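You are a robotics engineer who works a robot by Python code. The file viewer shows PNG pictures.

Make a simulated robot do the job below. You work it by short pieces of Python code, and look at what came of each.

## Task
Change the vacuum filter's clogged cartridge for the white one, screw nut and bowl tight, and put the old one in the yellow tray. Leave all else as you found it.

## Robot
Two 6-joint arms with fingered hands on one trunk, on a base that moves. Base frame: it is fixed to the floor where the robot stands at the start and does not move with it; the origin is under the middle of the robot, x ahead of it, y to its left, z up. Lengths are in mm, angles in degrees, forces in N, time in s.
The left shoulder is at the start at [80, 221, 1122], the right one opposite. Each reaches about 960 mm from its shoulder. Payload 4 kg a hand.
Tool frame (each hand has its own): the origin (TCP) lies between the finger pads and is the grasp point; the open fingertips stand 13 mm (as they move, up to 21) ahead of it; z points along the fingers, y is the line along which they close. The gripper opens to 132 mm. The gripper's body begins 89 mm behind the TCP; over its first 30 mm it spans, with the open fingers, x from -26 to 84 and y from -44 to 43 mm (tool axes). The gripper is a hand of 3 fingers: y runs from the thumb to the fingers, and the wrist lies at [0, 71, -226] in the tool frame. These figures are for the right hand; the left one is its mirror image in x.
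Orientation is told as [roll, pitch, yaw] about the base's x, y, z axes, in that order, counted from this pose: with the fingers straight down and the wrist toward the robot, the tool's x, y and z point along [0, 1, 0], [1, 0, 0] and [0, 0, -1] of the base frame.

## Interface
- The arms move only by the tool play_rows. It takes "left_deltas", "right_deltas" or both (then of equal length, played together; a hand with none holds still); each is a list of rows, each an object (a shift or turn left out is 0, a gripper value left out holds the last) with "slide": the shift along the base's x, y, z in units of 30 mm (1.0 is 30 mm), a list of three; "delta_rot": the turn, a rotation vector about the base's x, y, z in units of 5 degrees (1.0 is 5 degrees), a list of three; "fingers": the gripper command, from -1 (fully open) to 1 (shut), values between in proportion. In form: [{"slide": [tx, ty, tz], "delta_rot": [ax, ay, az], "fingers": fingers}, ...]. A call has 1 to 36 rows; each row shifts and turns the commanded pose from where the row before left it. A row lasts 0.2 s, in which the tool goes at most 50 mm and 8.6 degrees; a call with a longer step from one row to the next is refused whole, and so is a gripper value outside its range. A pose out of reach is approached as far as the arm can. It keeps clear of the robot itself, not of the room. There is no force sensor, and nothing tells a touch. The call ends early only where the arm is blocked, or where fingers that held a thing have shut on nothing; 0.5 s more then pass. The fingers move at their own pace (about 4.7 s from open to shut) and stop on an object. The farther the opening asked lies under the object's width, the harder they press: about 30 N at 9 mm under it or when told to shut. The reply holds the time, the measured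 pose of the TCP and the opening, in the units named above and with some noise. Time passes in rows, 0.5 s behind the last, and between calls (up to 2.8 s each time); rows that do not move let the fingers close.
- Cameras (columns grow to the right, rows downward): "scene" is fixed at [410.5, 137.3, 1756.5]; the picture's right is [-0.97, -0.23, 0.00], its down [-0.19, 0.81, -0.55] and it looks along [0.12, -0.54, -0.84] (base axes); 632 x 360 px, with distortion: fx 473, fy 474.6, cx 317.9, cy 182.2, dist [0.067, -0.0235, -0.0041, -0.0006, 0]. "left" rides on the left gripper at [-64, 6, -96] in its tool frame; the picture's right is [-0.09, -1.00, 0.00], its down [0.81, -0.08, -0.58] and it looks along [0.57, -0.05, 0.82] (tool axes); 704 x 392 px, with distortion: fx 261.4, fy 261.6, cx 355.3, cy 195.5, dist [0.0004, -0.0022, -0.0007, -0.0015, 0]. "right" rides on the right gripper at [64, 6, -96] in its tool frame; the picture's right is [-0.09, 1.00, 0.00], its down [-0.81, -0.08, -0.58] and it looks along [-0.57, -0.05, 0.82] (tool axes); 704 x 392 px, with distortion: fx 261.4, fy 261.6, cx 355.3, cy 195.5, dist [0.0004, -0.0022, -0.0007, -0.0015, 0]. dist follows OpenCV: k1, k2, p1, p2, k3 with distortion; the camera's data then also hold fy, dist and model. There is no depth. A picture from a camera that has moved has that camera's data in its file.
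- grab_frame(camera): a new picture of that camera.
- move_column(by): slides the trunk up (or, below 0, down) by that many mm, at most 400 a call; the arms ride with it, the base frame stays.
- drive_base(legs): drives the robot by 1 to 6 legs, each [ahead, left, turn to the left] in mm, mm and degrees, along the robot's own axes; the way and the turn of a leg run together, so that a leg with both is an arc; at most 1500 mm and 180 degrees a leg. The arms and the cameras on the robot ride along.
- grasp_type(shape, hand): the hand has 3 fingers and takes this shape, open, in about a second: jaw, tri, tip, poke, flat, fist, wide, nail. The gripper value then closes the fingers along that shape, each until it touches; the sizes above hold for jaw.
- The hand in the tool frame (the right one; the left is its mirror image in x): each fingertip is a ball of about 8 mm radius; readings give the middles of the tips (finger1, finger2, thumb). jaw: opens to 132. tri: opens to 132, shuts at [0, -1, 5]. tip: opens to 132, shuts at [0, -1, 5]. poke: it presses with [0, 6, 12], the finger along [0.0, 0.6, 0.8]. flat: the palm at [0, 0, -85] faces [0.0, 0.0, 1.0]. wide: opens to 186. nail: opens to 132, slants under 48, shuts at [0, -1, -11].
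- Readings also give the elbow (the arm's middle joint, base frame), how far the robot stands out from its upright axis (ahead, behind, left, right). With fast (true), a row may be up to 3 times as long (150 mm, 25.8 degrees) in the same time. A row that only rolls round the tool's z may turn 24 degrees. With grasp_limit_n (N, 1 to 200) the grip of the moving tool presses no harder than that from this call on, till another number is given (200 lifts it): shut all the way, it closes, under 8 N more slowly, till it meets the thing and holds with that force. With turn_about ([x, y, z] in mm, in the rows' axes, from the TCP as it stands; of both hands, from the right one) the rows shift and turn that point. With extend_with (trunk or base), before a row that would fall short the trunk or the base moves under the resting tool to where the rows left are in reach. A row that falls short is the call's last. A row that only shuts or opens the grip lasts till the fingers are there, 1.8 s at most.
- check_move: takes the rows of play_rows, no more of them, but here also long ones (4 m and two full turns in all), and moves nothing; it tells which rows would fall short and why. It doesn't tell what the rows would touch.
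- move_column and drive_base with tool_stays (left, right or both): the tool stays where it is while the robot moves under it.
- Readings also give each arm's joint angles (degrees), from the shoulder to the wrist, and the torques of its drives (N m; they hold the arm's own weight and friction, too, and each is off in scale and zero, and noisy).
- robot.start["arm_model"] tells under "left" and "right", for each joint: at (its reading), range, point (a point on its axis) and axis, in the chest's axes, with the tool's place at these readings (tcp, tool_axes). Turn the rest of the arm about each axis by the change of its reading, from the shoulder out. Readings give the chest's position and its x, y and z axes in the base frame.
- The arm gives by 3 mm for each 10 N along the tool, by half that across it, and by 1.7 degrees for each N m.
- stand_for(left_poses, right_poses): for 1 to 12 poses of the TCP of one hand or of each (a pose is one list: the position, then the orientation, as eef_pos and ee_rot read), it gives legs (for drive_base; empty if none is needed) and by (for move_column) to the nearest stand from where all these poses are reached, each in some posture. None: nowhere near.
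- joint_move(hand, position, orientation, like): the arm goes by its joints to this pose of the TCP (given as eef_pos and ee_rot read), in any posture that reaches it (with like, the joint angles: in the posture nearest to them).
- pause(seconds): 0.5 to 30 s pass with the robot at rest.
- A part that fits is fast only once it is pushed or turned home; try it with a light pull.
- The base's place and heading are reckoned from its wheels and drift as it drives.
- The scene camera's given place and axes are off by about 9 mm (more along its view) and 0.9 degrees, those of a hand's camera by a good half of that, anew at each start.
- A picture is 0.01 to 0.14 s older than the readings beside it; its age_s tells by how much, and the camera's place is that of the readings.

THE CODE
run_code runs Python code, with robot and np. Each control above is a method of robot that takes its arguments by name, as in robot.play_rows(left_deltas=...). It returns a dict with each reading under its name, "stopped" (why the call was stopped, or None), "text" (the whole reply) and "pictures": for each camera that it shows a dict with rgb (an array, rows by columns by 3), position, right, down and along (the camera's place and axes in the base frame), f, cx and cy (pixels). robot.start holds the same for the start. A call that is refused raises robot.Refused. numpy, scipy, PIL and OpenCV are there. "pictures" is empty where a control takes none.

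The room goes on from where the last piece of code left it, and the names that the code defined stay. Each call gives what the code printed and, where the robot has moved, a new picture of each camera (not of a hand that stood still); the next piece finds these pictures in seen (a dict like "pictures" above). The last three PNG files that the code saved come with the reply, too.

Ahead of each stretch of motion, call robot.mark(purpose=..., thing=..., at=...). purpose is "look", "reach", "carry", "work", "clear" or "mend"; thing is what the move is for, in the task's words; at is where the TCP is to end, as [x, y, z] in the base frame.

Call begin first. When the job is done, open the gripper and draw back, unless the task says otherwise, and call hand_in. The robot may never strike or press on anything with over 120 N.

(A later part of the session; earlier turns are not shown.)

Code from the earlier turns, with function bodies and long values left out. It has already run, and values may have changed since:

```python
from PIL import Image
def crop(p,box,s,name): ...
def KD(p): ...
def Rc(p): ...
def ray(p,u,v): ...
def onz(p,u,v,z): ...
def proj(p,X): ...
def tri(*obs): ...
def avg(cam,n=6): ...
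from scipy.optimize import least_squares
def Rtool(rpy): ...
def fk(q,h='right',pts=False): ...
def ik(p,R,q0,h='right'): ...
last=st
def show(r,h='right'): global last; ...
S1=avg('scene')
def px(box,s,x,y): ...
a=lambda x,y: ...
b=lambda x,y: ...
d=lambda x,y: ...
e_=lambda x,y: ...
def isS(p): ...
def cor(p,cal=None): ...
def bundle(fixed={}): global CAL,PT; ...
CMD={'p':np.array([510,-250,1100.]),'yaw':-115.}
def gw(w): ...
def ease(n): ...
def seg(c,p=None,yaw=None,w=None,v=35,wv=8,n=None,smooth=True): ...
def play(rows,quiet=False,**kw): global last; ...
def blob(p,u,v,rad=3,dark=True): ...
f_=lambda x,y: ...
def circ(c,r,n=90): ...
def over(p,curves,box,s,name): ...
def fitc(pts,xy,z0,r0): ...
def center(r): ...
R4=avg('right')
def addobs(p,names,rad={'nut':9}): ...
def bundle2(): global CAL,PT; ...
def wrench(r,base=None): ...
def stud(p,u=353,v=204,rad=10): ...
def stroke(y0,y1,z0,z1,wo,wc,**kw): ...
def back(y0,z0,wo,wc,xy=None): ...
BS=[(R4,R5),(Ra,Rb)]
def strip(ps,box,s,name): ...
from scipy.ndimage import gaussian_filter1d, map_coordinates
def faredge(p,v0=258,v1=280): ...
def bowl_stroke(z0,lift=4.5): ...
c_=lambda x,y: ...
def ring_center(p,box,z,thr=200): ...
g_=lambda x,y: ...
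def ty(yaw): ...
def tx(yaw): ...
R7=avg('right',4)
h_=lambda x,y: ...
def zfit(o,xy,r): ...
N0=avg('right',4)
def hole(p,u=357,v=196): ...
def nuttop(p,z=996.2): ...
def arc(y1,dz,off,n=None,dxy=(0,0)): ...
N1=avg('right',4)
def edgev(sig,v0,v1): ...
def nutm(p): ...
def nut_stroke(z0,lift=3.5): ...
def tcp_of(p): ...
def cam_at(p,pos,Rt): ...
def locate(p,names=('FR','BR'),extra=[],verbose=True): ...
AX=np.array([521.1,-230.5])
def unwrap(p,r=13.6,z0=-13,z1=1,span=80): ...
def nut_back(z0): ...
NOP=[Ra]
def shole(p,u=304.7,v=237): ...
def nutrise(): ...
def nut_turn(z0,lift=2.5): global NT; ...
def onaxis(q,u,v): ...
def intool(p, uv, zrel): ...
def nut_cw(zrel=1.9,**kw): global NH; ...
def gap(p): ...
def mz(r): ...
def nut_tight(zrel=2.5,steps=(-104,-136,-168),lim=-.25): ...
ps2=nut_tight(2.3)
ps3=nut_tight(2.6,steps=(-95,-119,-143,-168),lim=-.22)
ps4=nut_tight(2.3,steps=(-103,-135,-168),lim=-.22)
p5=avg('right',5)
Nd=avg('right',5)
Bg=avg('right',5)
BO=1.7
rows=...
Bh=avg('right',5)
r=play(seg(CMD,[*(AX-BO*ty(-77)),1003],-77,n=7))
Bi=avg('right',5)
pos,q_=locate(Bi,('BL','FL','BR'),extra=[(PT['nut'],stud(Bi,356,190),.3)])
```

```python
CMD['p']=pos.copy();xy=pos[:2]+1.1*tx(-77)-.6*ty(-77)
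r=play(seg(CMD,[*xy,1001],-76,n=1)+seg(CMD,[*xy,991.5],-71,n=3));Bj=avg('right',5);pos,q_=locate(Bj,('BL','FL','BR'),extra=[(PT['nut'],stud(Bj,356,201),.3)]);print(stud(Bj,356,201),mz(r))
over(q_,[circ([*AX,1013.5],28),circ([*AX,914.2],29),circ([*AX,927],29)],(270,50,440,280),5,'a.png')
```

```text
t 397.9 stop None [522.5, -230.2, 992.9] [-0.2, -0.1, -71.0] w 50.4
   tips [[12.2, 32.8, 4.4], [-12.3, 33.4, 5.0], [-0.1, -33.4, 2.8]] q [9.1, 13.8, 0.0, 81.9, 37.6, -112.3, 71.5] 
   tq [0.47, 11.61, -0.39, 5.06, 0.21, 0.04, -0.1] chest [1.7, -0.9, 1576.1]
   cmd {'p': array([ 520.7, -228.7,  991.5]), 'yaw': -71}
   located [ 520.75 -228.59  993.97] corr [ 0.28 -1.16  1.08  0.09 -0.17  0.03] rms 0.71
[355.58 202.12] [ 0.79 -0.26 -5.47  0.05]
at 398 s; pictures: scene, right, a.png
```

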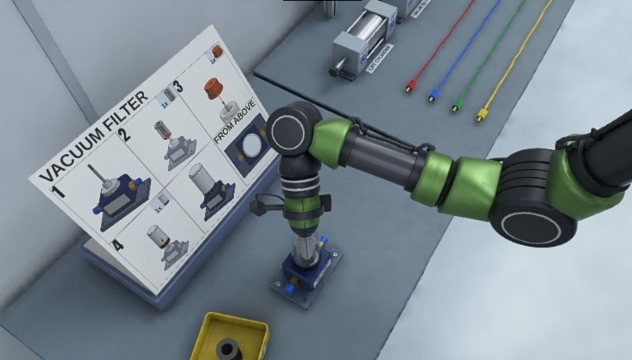

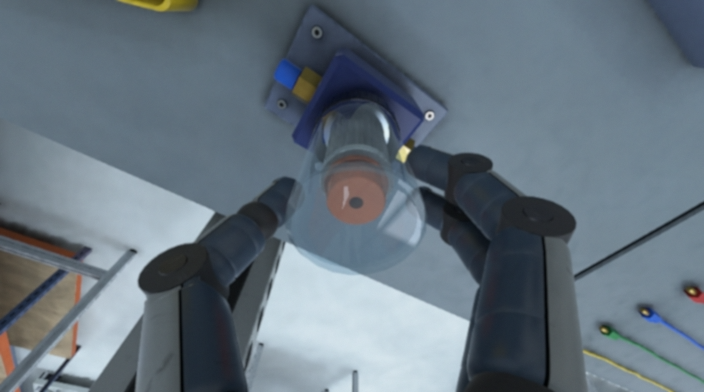

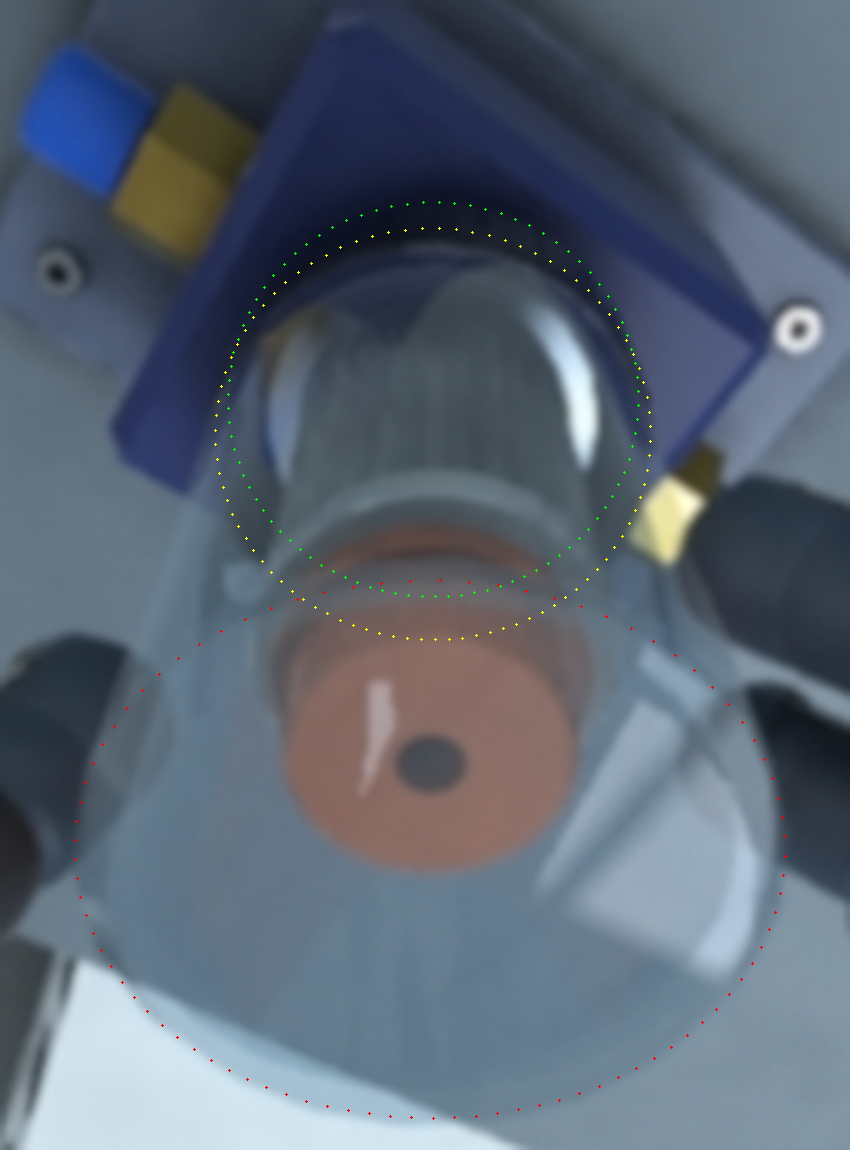

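```python
BO=1.2
def brise(p):
    s0=stud(p,355,204);fe=faredge(p,255,290);return s0,[round((x-s0[1]+(205.9-s0[1])*.27)/1.75-36.39,2) for x in fe][-1:]
robot.mark(purpose='work',thing='bowl',at=[*AX,993])
r=play(arc(-168,-.3,BO),quiet=True);Bk=avg('right',4);print(r['right_eef_pos'],mz(r),brise(Bk))
BH=4.5;BC_=[Bk]
def bowl_cw(steps=(-168,),lim=-9,**kw):
    global BH
    z0=989.5+BH
    robot.mark(purpose='work',thing='bowl',at=[*AX,z0])
    r=play(back(-71,z0,66,42,AX-BO*ty(-71))[:-1],quiet=True);Ro=avg('right',3)
    if r['stopped']: return
    pos,_=locate(Ro,('BL','FL','BR'),extra=[(PT['nut'],stud(Ro,355,204),.4)],verbose=False);print('open',pos);CMD['p']=.7*pos+.3*CMD['p']
    r=play(seg(CMD,[*(AX-BO*ty(-71)),z0],n=1,w=42)+[{'fingers':gw(42)},{},{}],quiet=True,**kw);ps=[avg('right',3)];print('  grip',r['right_eef_pos'],r['right_gripper_width'],mz(r),stud(ps[0],355,204))
    for y in steps:
        r=play(arc(y,(y-CMD['yaw'])/97*.8,BO),quiet=True);ps.append(avg('right',4));print('  ',y,r['right_eef_pos'],r['right_ee_rot'],r['right_gripper_width'],mz(r),brise(ps[-1]))
        if r['stopped'] or mz(r)[3]<lim: break
    BH=max(0,BH-.54);BC_.append(ps[-1]);return ps
for k in range(2):
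    ps=bowl_cw()
    if last['stopped'] or mz(last)[3]<-.3: break
strip(BC_,(270,70,440,285),3,'a.png')
```

```text
[523.1, -229.8, 991.5] [ 1.87  2.11 -3.45 -0.15] (array([356.35, 202.34]), [np.float64(5.09)])
open [ 521.22 -229.74  995.05]
  grip [523.1, -229.1, 992.2] 50.1 [-0.3  -1.33  1.52 -0.04] [355.37 203.39]
   -168 [523.0, -230.3, 990.8] [-0.1, -0.1, -167.8] 49.9 [-0.32 -0.33  1.58 -0.07] (array([355.62, 204.33]), [np.float64(4.14)])
open [ 520.14 -229.96  993.07]
  grip [522.2, -229.6, 991.9] 50.2 [ 0.63 -0.83  1.04 -0.09] [354.87 202.35]
   -168 [522.6, -229.0, 991.9] [-0.3, -0.1, -167.9] 50.1 [ 0.23 -1.8   1.39 -0.03] (array([355.59, 203.22]), [np.float64(4.0)])
at 417 s; pictures: scene, right, a.png
```

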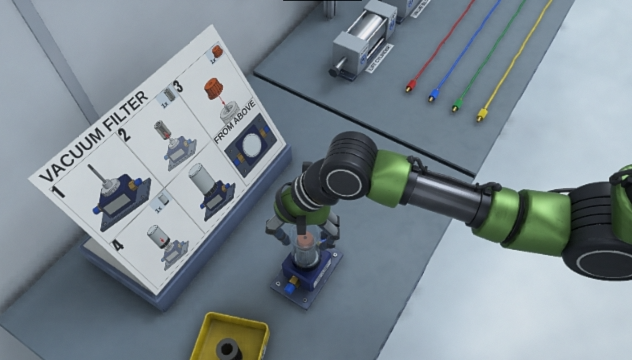

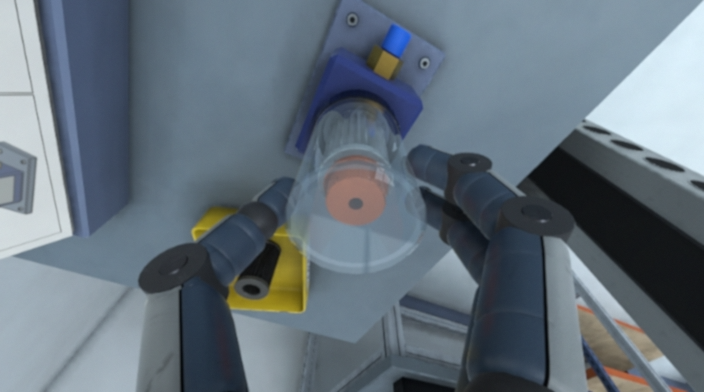

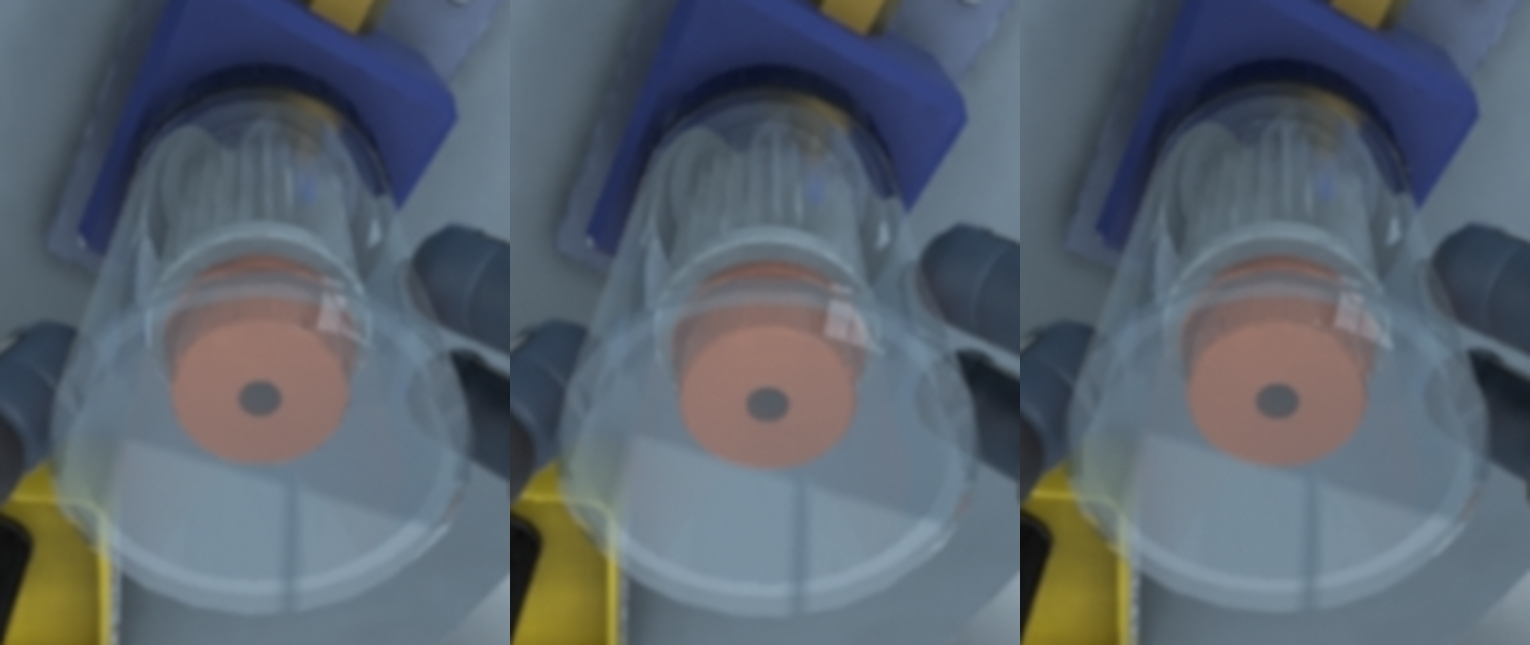

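```python
BH=3.8
for k in range(5):
    ps=bowl_cw()
    if last['stopped'] or mz(last)[3]<-.3: break
strip(BC_[-3:],(270,70,440,285),3,'a.png')
```

```text
open [ 520.79 -229.07  993.44]
  grip [521.6, -228.7, 991.6] 50.0 [ 0.27 -1.07  1.   -0.04] [355.11 203.12]
   -168 [523.0, -229.7, 991.0] [0.0, 0.1, -167.8] 50.0 [-1.47 -0.49 -1.24  0.05] (array([355.53, 204.4 ]), [np.float64(3.46)])
open [ 520.92 -229.74  991.97]
  grip [521.2, -229.3, 990.0] 50.7 [0.39 0.06 1.55 0.01] [354.83 205.1 ]
   -168 [522.5, -230.8, 989.4] [0.0, -0.2, -167.7] 50.7 [ 0.3  -0.73  1.2  -0.07] (array([355.38, 206.41]), [np.float64(2.72)])
open [ 520.62 -229.05  991.75]
  grip [521.5, -229.7, 990.0] 49.9 [ 0.28 -0.51  0.97 -0.06] [354.74 205.02]
   -168 [522.7, -230.2, 988.9] [0.2, 0.0, -167.7] 49.7 [ 2.05 -0.31  2.17 -0.08] (array([355.93, 205.71]), [np.float64(2.45)])
open [ 520.31 -228.93  991.45]
  grip [522.3, -229.5, 989.6] 50.2 [ 0.65 -1.67  1.86  0.01] [355.38 206.76]
   -168 [524.0, -232.0, 989.2] [-0.2, -0.2, -168.0] 49.9 [ 0.75 -0.27  2.97  0.05] (array([356.53, 207.78]), [np.float64(1.48)])
open [ 521.47 -229.56  990.72]
  grip [521.7, -228.1, 989.2] 50.6 [ 0.68 -1.58  1.7  -0.08] [354.52 206.75]
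   -168 [523.0, -230.7, 989.2] [-0.2, -0.2, -167.6] 50.6 [-0.3  -0.88  2.44 -0.18] (array([355.22, 207.66]), [np.float64(1.23)])
at 455 s; pictures: scene, a.png
```

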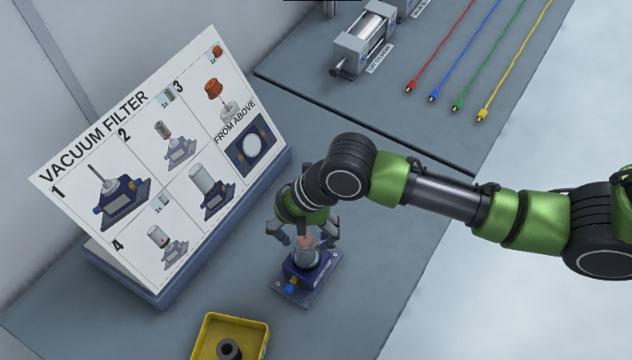

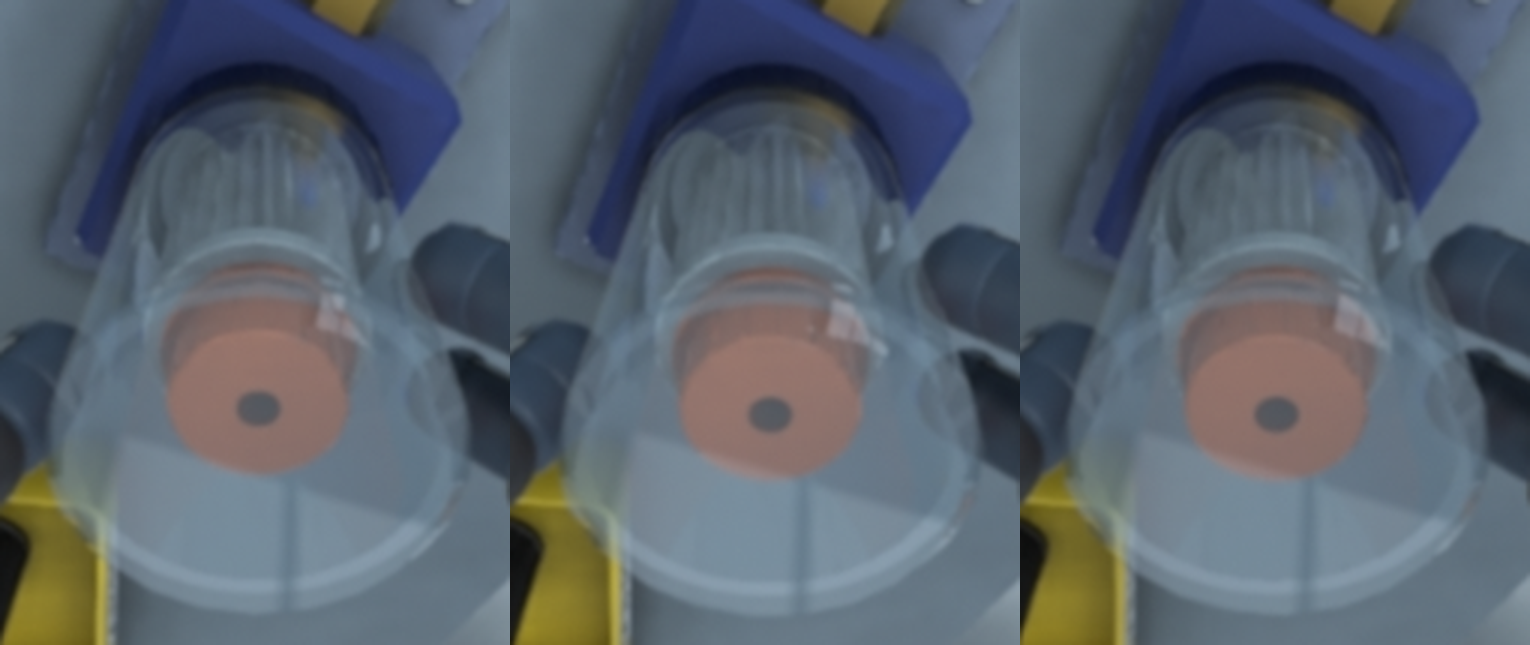

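```python
ps=bowl_cw(steps=(-120,-168),lim=-.5,grasp_limit_n=30)
if mz(last)[3]>-.5 and not last['stopped']:
    ps=bowl_cw(steps=(-95,-119,-143,-168),lim=-.5)
strip(ps,(270,70,440,285),2,'a.png')
```

```text
open [ 521.07 -229.89  990.2 ]
  grip [522.1, -229.1, 988.4] 49.8 [ 0.35 -1.64  2.59 -0.06] [355.26 208.66]
   -120 [523.2, -229.9, 988.4] [0.1, 0.0, -119.9] 49.8 [ 0.66 -1.22  1.8  -0.15] (array([354.99, 209.16]), [])
   -168 [522.9, -230.2, 987.3] [0.1, 0.0, -167.7] 49.8 [-0.55  1.62  4.18 -0.01] (array([355.72, 209.11]), [np.float64(0.69)])
open [ 520.64 -228.61  989.83]
  grip [521.2, -228.8, 987.6] 49.8 [ 1.26 -1.78  1.39 -0.07] [355.3  207.13]
   -95 [521.6, -228.6, 987.5] [-0.1, -0.1, -94.3] 49.8 [ 0.21 -0.58  2.78 -0.3 ] (array([355.49, 207.04]), [np.float64(-2.48)])
   -119 [525.4, -231.3, 988.7] [0.0, 0.0, -117.1] 49.3 [-5.67  2.07  2.34 -0.83] (array([356.12, 214.13]), [])
at 472 s; pictures: scene, right, a.png
```

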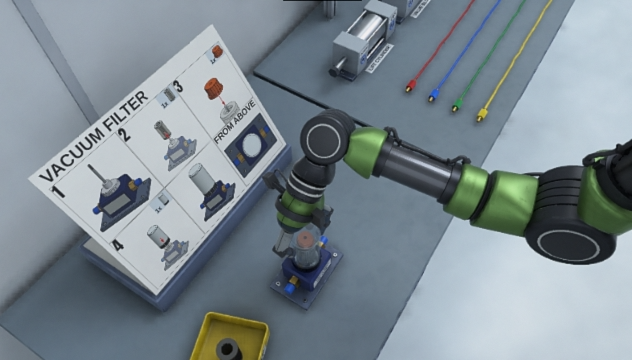

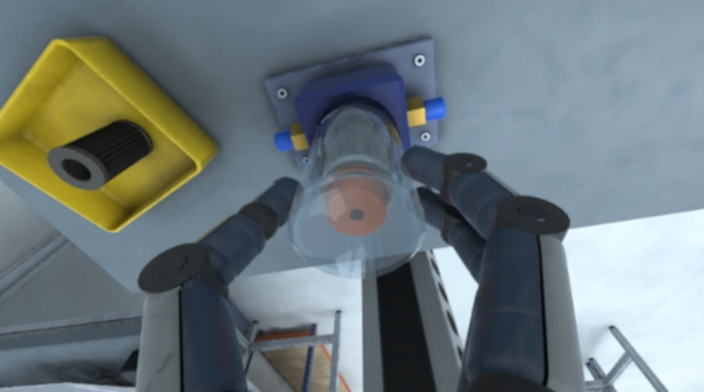

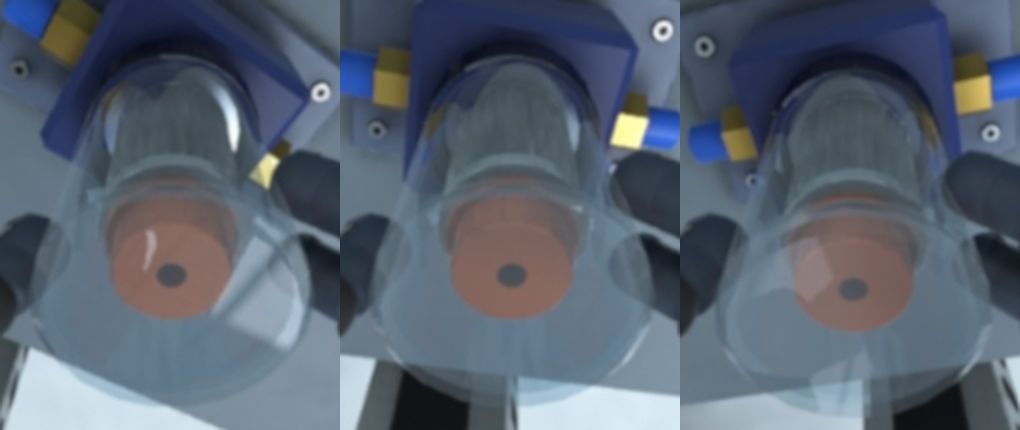

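```python
def bheight(p,r=27.5):
    s0=stud(p,355,203);fe=faredge(p,255,290)[-1]
    pos,q=locate(p,extra=[(PT['nut'],s0,.05)],verbose=False)
    o,dv=ray(cor(q),350.5,fe)
    return least_squares(lambda z:np.linalg.norm((o+dv*(z[0]-o[2])/dv[2])[:2]-AX)-r,[1005]).x[0]
out=np.array([bheight(x[0]) for x in BS]);inn=np.array([bheight(p) for p in BC_[:-1]])
print(out,inn)
o0=out-np.arange(len(out))*96.8/180;i0=inn+(np.arange(len(inn))+1)*96.8/180
print(o0,o0.mean(),o0.std(),'\n',i0,i0.mean(),i0.std(),'deg to original',(i0.mean()-o0.mean())*180)
def unring(p,names,span=60):
    pos,q=locate(p,names,extra=[(PT['nut'],stud(p,355,210),.1)],verbose=False);q=cor(q);o=q['position']
    a0=np.arctan2(o[1]-AX[1],o[0]-AX[0]);an=a0+np.radians(np.linspace(span,-span,960));zz=np.linspace(907,926,90)
    A_,Z=np.meshgrid(an,zz);uv=proj(q,np.c_[AX[0]+29*np.cos(A_.ravel()),AX[1]+29*np.sin(A_.ravel()),Z.ravel()])
    g=map_coordinates(p['rgb'].astype(float).mean(2),[uv[:,1],uv[:,0]],order=3).reshape(A_.shape);g=g/gaussian_filter1d(g,50,axis=1);print(np.degrees(a0))
    return np.clip(128+(g-1)*700,0,255).astype(np.uint8)
pl=avg('right',10)
Image.fromarray(np.vstack([unring(p,('BL','BR')) for p in ps[:2]+[pl]])).save('b.png')
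```

```text
[1009.49 1010.11 1010.61 1011.15 1011.76 1012.05 1012.8  1013.21 1013.63
 1014.52] [1014.04 1013.48 1012.71 1012.39 1011.62 1011.48 1010.89 1010.3  1009.83]
[1009.49 1009.57 1009.53 1009.54 1009.61 1009.36 1009.58 1009.45 1009.32
 1009.68] 1009.5131938939807 0.10583987025405651 
 [1014.58 1014.56 1014.32 1014.54 1014.31 1014.7  1014.66 1014.6  1014.67] 1014.5492146587814 0.1351664057608009 deg to original 906.4837376641253
13.291467717971635
-10.109919189710139
-32.79887988903079
at 472 s; pictures: b.png
```

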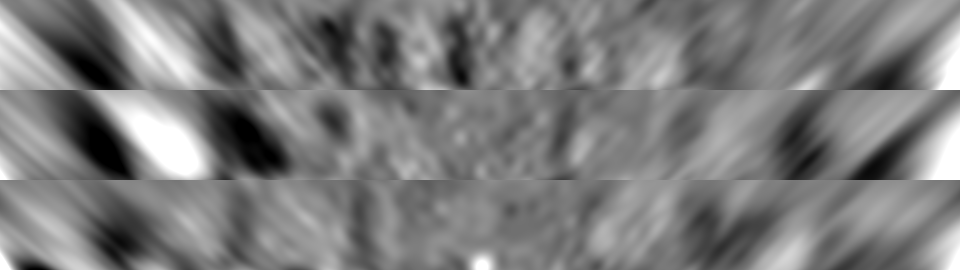

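```python
r=play(arc(-127,0,BO,n=2));print(mz(r));pl2=avg('right',10);print(stud(pl2,355,214))
Image.fromarray(np.vstack([unring(p,('BL','BR')) for p in [ps[1],pl,pl2]])).save('b.png')
```

```text
t 472.9 stop None [529.3, -232.7, 988.3] [0.4, 0.0, -124.9] w 48.6
   tips [[12.2, 28.4, 4.8], [-11.8, 34.3, 4.7], [-0.9, -32.8, 3.0]] q [9.7, 4.1, 0.0, 93.9, 36.0, -80.0, 114.4] 
   tq [-1.59, 4.21, 0.34, 6.85, 1.37, -1.64, 2.09] chest [5.6, -1.4, 1577.9]
   cmd {'p': array([ 521.82, -229.54,  989.66]), 'yaw': np.float64(-127.0)}
[-11.61   4.98   3.99  -1.23]
[355.99 218.54]
-10.109919189710139
-32.79887988903079
-40.79036601327799
at 473 s; pictures: scene, right, b.png
```

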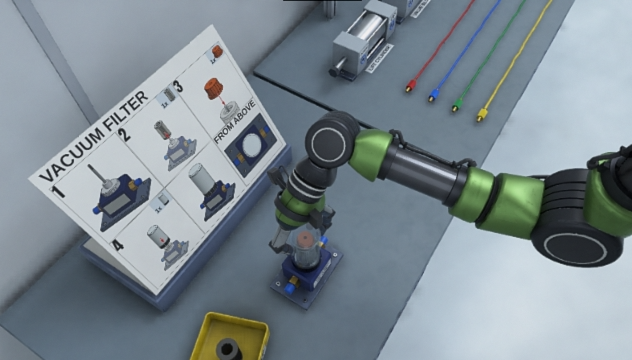

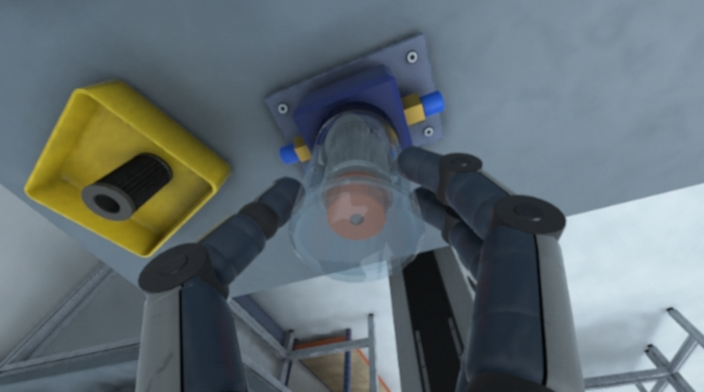

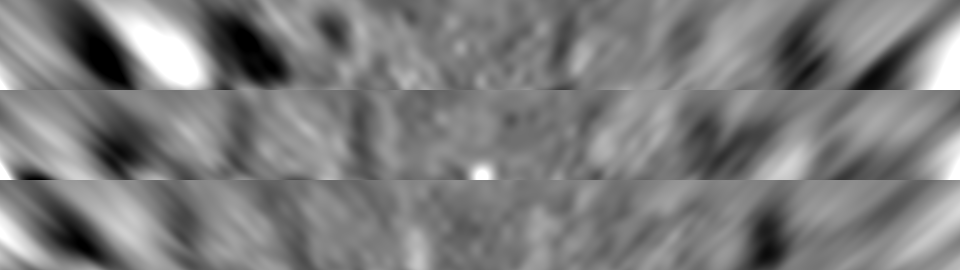

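```python
def ribphase(p,ztop=996.4,v0=196,N=16):
    names=('FR','BR') if p['position'][1]<-290 else ('BL','BR')
    h=hole(p,357,v0);pos,q=locate(p,names,extra=[(np.array([*AX,ztop]),h,.05)],verbose=False);q=cor(q);o=q['position']
    a0=np.arctan2(o[1]-AX[1],o[0]-AX[0]);an=a0+np.pi+np.radians(np.linspace(-67.5,67.5,136));rr=np.linspace(11.5,15.5,41)
    A_,Rr=np.meshgrid(an,rr);uv=proj(q,np.c_[AX[0]+Rr.ravel()*np.cos(A_.ravel()),AX[1]+Rr.ravel()*np.sin(A_.ravel()),np.full(A_.size,ztop)])
    im=p['rgb'].astype(float);g=map_coordinates(im[...,0]-im[...,2],[uv[:,1],uv[:,0]],order=3).reshape(A_.shape)
    g=(g-g[-3:].mean(0))/(g[:3].mean(0)-g[-3:].mean(0));re=11.5+g.mean(0)*4
    x=np.linspace(-1,1,len(an));M=np.c_[np.cos(N*an),np.sin(N*an),np.vander(x,6)];k=np.linalg.lstsq(M,re,rcond=None)[0]
    return round(np.degrees(np.arctan2(k[1],k[0]))/N%(360/N),1),round(np.hypot(*k[:2]),3),round(np.std(re-M@k),3),round(np.degrees(a0),1)
for N in (12,14,16,18,20): print(N,ribphase(NOP[1],996.8,N=N),ribphase(p5,v0=200,N=N))
for n,p,v in [('R7',R7,169),('N0',N0,196),('N1',N1,196),('o2',NOP[0],196),('o3',NOP[1],196),('o4',NOP[2],196)]+[('ps2',p,197) for p in ps2]+[('ps3',p,196) for p in ps3]+[('ps4',p,198) for p in ps4]+[('p5',p5,200),('Nd',Nd,168)]:
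    print(n,ribphase(p,v0=v))
```

```text
12 (np.float64(6.6), np.float64(0.011), np.float64(0.031), np.float64(-82.2)) (np.float64(29.9), np.float64(0.022), np.float64(0.029), np.float64(-60.1))
14 (np.float64(23.6), np.float64(0.014), np.float64(0.031), np.float64(-82.2)) (np.float64(4.0), np.float64(0.01), np.float64(0.031), np.float64(-60.1))
16 (np.float64(5.7), np.float64(0.012), np.float64(0.031), np.float64(-82.2)) (np.float64(21.4), np.float64(0.021), np.float64(0.029), np.float64(-60.1))
18 (np.float64(11.5), np.float64(0.011), np.float64(0.031), np.float64(-82.2)) (np.float64(17.8), np.float64(0.016), np.float64(0.03), np.float64(-60.1))
20 (np.float64(8.7), np.float64(0.003), np.float64(0.032), np.float64(-82.2)) (np.float64(12.2), np.float64(0.015), np.float64(0.031), np.float64(-60.1))
R7 (np.float64(19.8), np.float64(0.02), np.float64(0.03), np.float64(-83.2))
N0 (np.float64(7.5), np.float64(0.005), np.float64(0.042), np.float64(-81.9))
N1 (np.float64(0.6), np.float64(0.013), np.float64(0.031), np.float64(14.3))
o2 (np.float64(21.9), np.float64(0.011), np.float64(0.023), np.float64(-82.5))
o3 (np.float64(5.9), np.float64(0.012), np.float64(0.031), np.float64(-82.2))
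o4 (np.float64(3.8), np.float64(0.006), np.float64(0.02), np.float64(-83.0))
ps2 (np.float64(21.2), np.float64(0.017), np.float64(0.031), np.float64(14.7))
ps2 (np.float64(10.2), np.float64(0.009), np.float64(0.025), np.float64(-18.1))
ps2 (np.float64(16.9), np.float64(0.007), np.float64(0.022), np.float64(-49.9))
ps2 (np.float64(10.8), np.float64(0.01), np.float64(0.033), np.float64(-81.4))
ps3 (np.float64(20.6), np.float64(0.026), np.float64(0.041), np.float64(14.5))
ps3 (np.float64(19.2), np.float64(0.009), np.float64(0.032), np.float64(-9.2))
ps3 (np.float64(17.9), np.float64(0.026), np.float64(0.037), np.float64(-33.3))
ps3 (np.float64(17.0), np.float64(0.012), np.float64(0.037), np.float64(-56.9))
ps3 (np.float64(16.1), np.float64(0.024), np.float64(0.045), np.float64(-81.5))
ps4 (np.float64(21.9), np.float64(0.017), np.float64(0.034), np.float64(14.6))
ps4 (np.float64(12.3), np.float64(0.009), np.float64(0.03), np.float64(-17.2))
ps4 (np.float64(8.0), np.float64(0.026), np.float64(0.031), np.float64(-48.3))
p5 (np.float64(21.4), np.float64(0.021), np.float64(0.029), np.float64(-60.1))
Nd (np.float64(16.3), np.float64(0.015), np.float64(0.022), np.float64(-60.6))
at 473 s; pictures: none, as the robot has not moved
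```

```python
robot.mark(purpose='clear',thing='bowl',at=[440,-320,1100])
CMD['p']=np.array([524.,-230.5,989.])
rows=[{'fingers':gw(84)}]+seg(CMD,[522,-230,1045],-128,n=3)+seg(CMD,[440,-320,1100],-145,w=132,n=5)+[{}]
r=play(rows);Sf=avg('scene',8);print(shole(Sf),shole(S1))
strip([S1,Sf],(265,210,350,315),7,'a.png')
Image.fromarray(np.clip(np.abs(Sf['rgb'].astype(int)-S1['rgb'].astype(int))*4,0,255).astype(np.uint8)).resize((1264,720)).save('b.png')
```

```text
t 476.9 stop None [439.2, -319.6, 1100.1] [-0.2, -0.1, -144.7] w 131.9
   tips [[12.5, 74.0, 5.2], [-11.8, 73.9, 5.7], [-0.3, -75.9, 4.7]] q [24.8, -3.9, 0.0, 121.6, 34.0, -94.4, 129.8] 
   tq [-0.27, 8.03, 0.03, 6.68, 0.44, 0.35, -0.04] chest [0.8, 0.4, 1576.7]
   cmd {'p': array([ 440., -320., 1100.]), 'yaw': -145}
[304.72 237.12] [304.7 237.1]
at 477 s; pictures: scene, right, a.png, b.png
```

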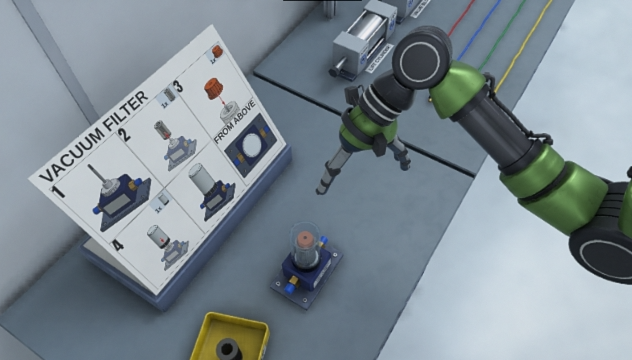

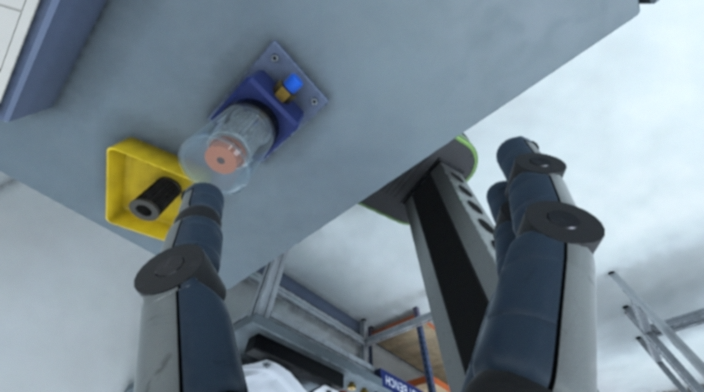

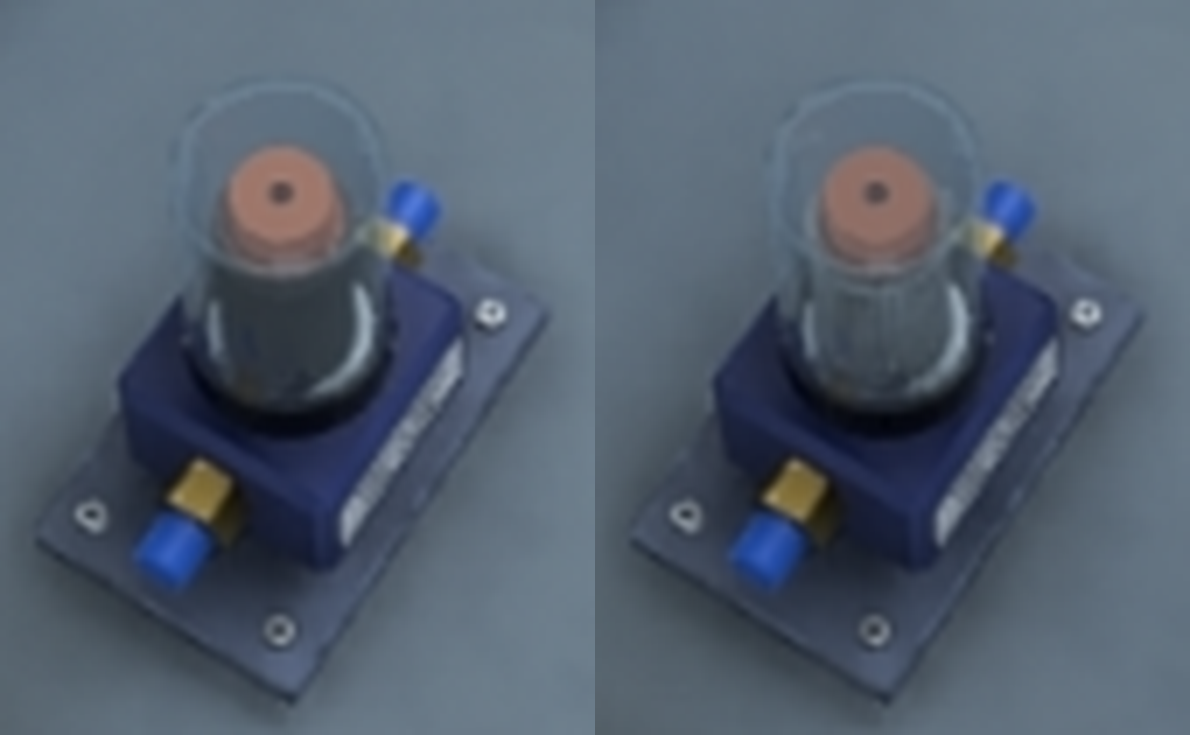

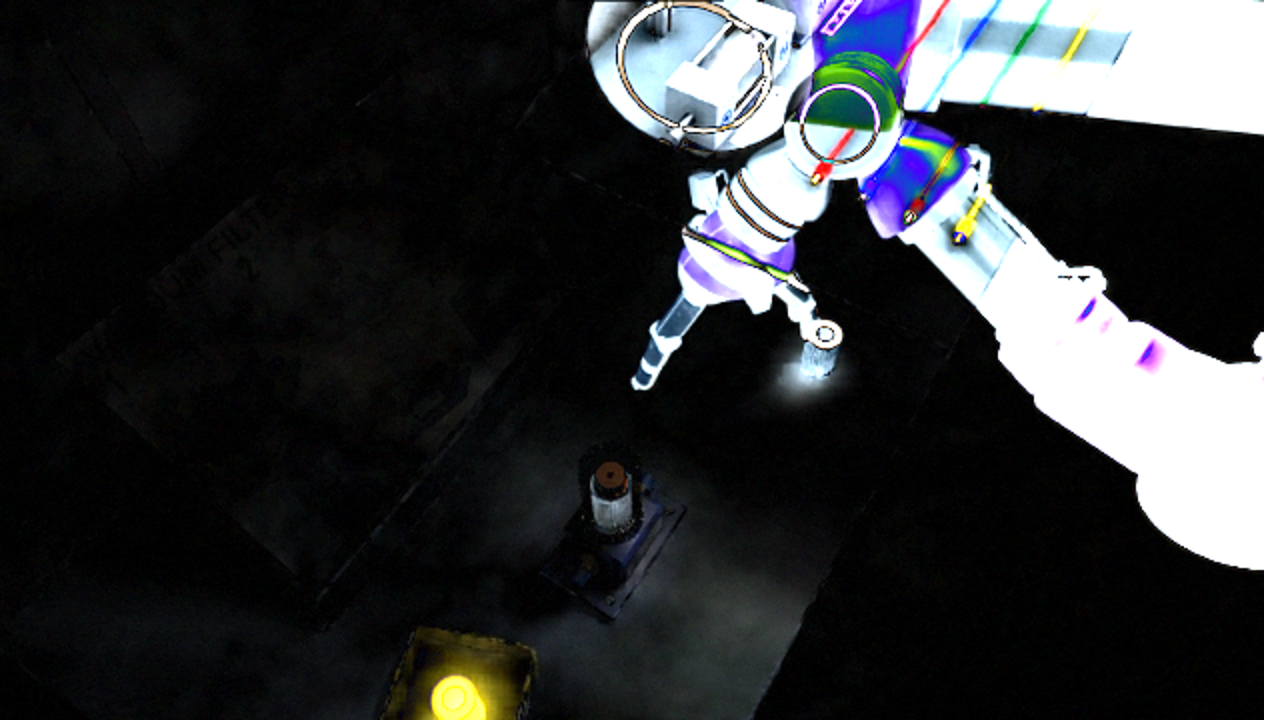

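Request:
hand_in()

```text
Handed in.
```

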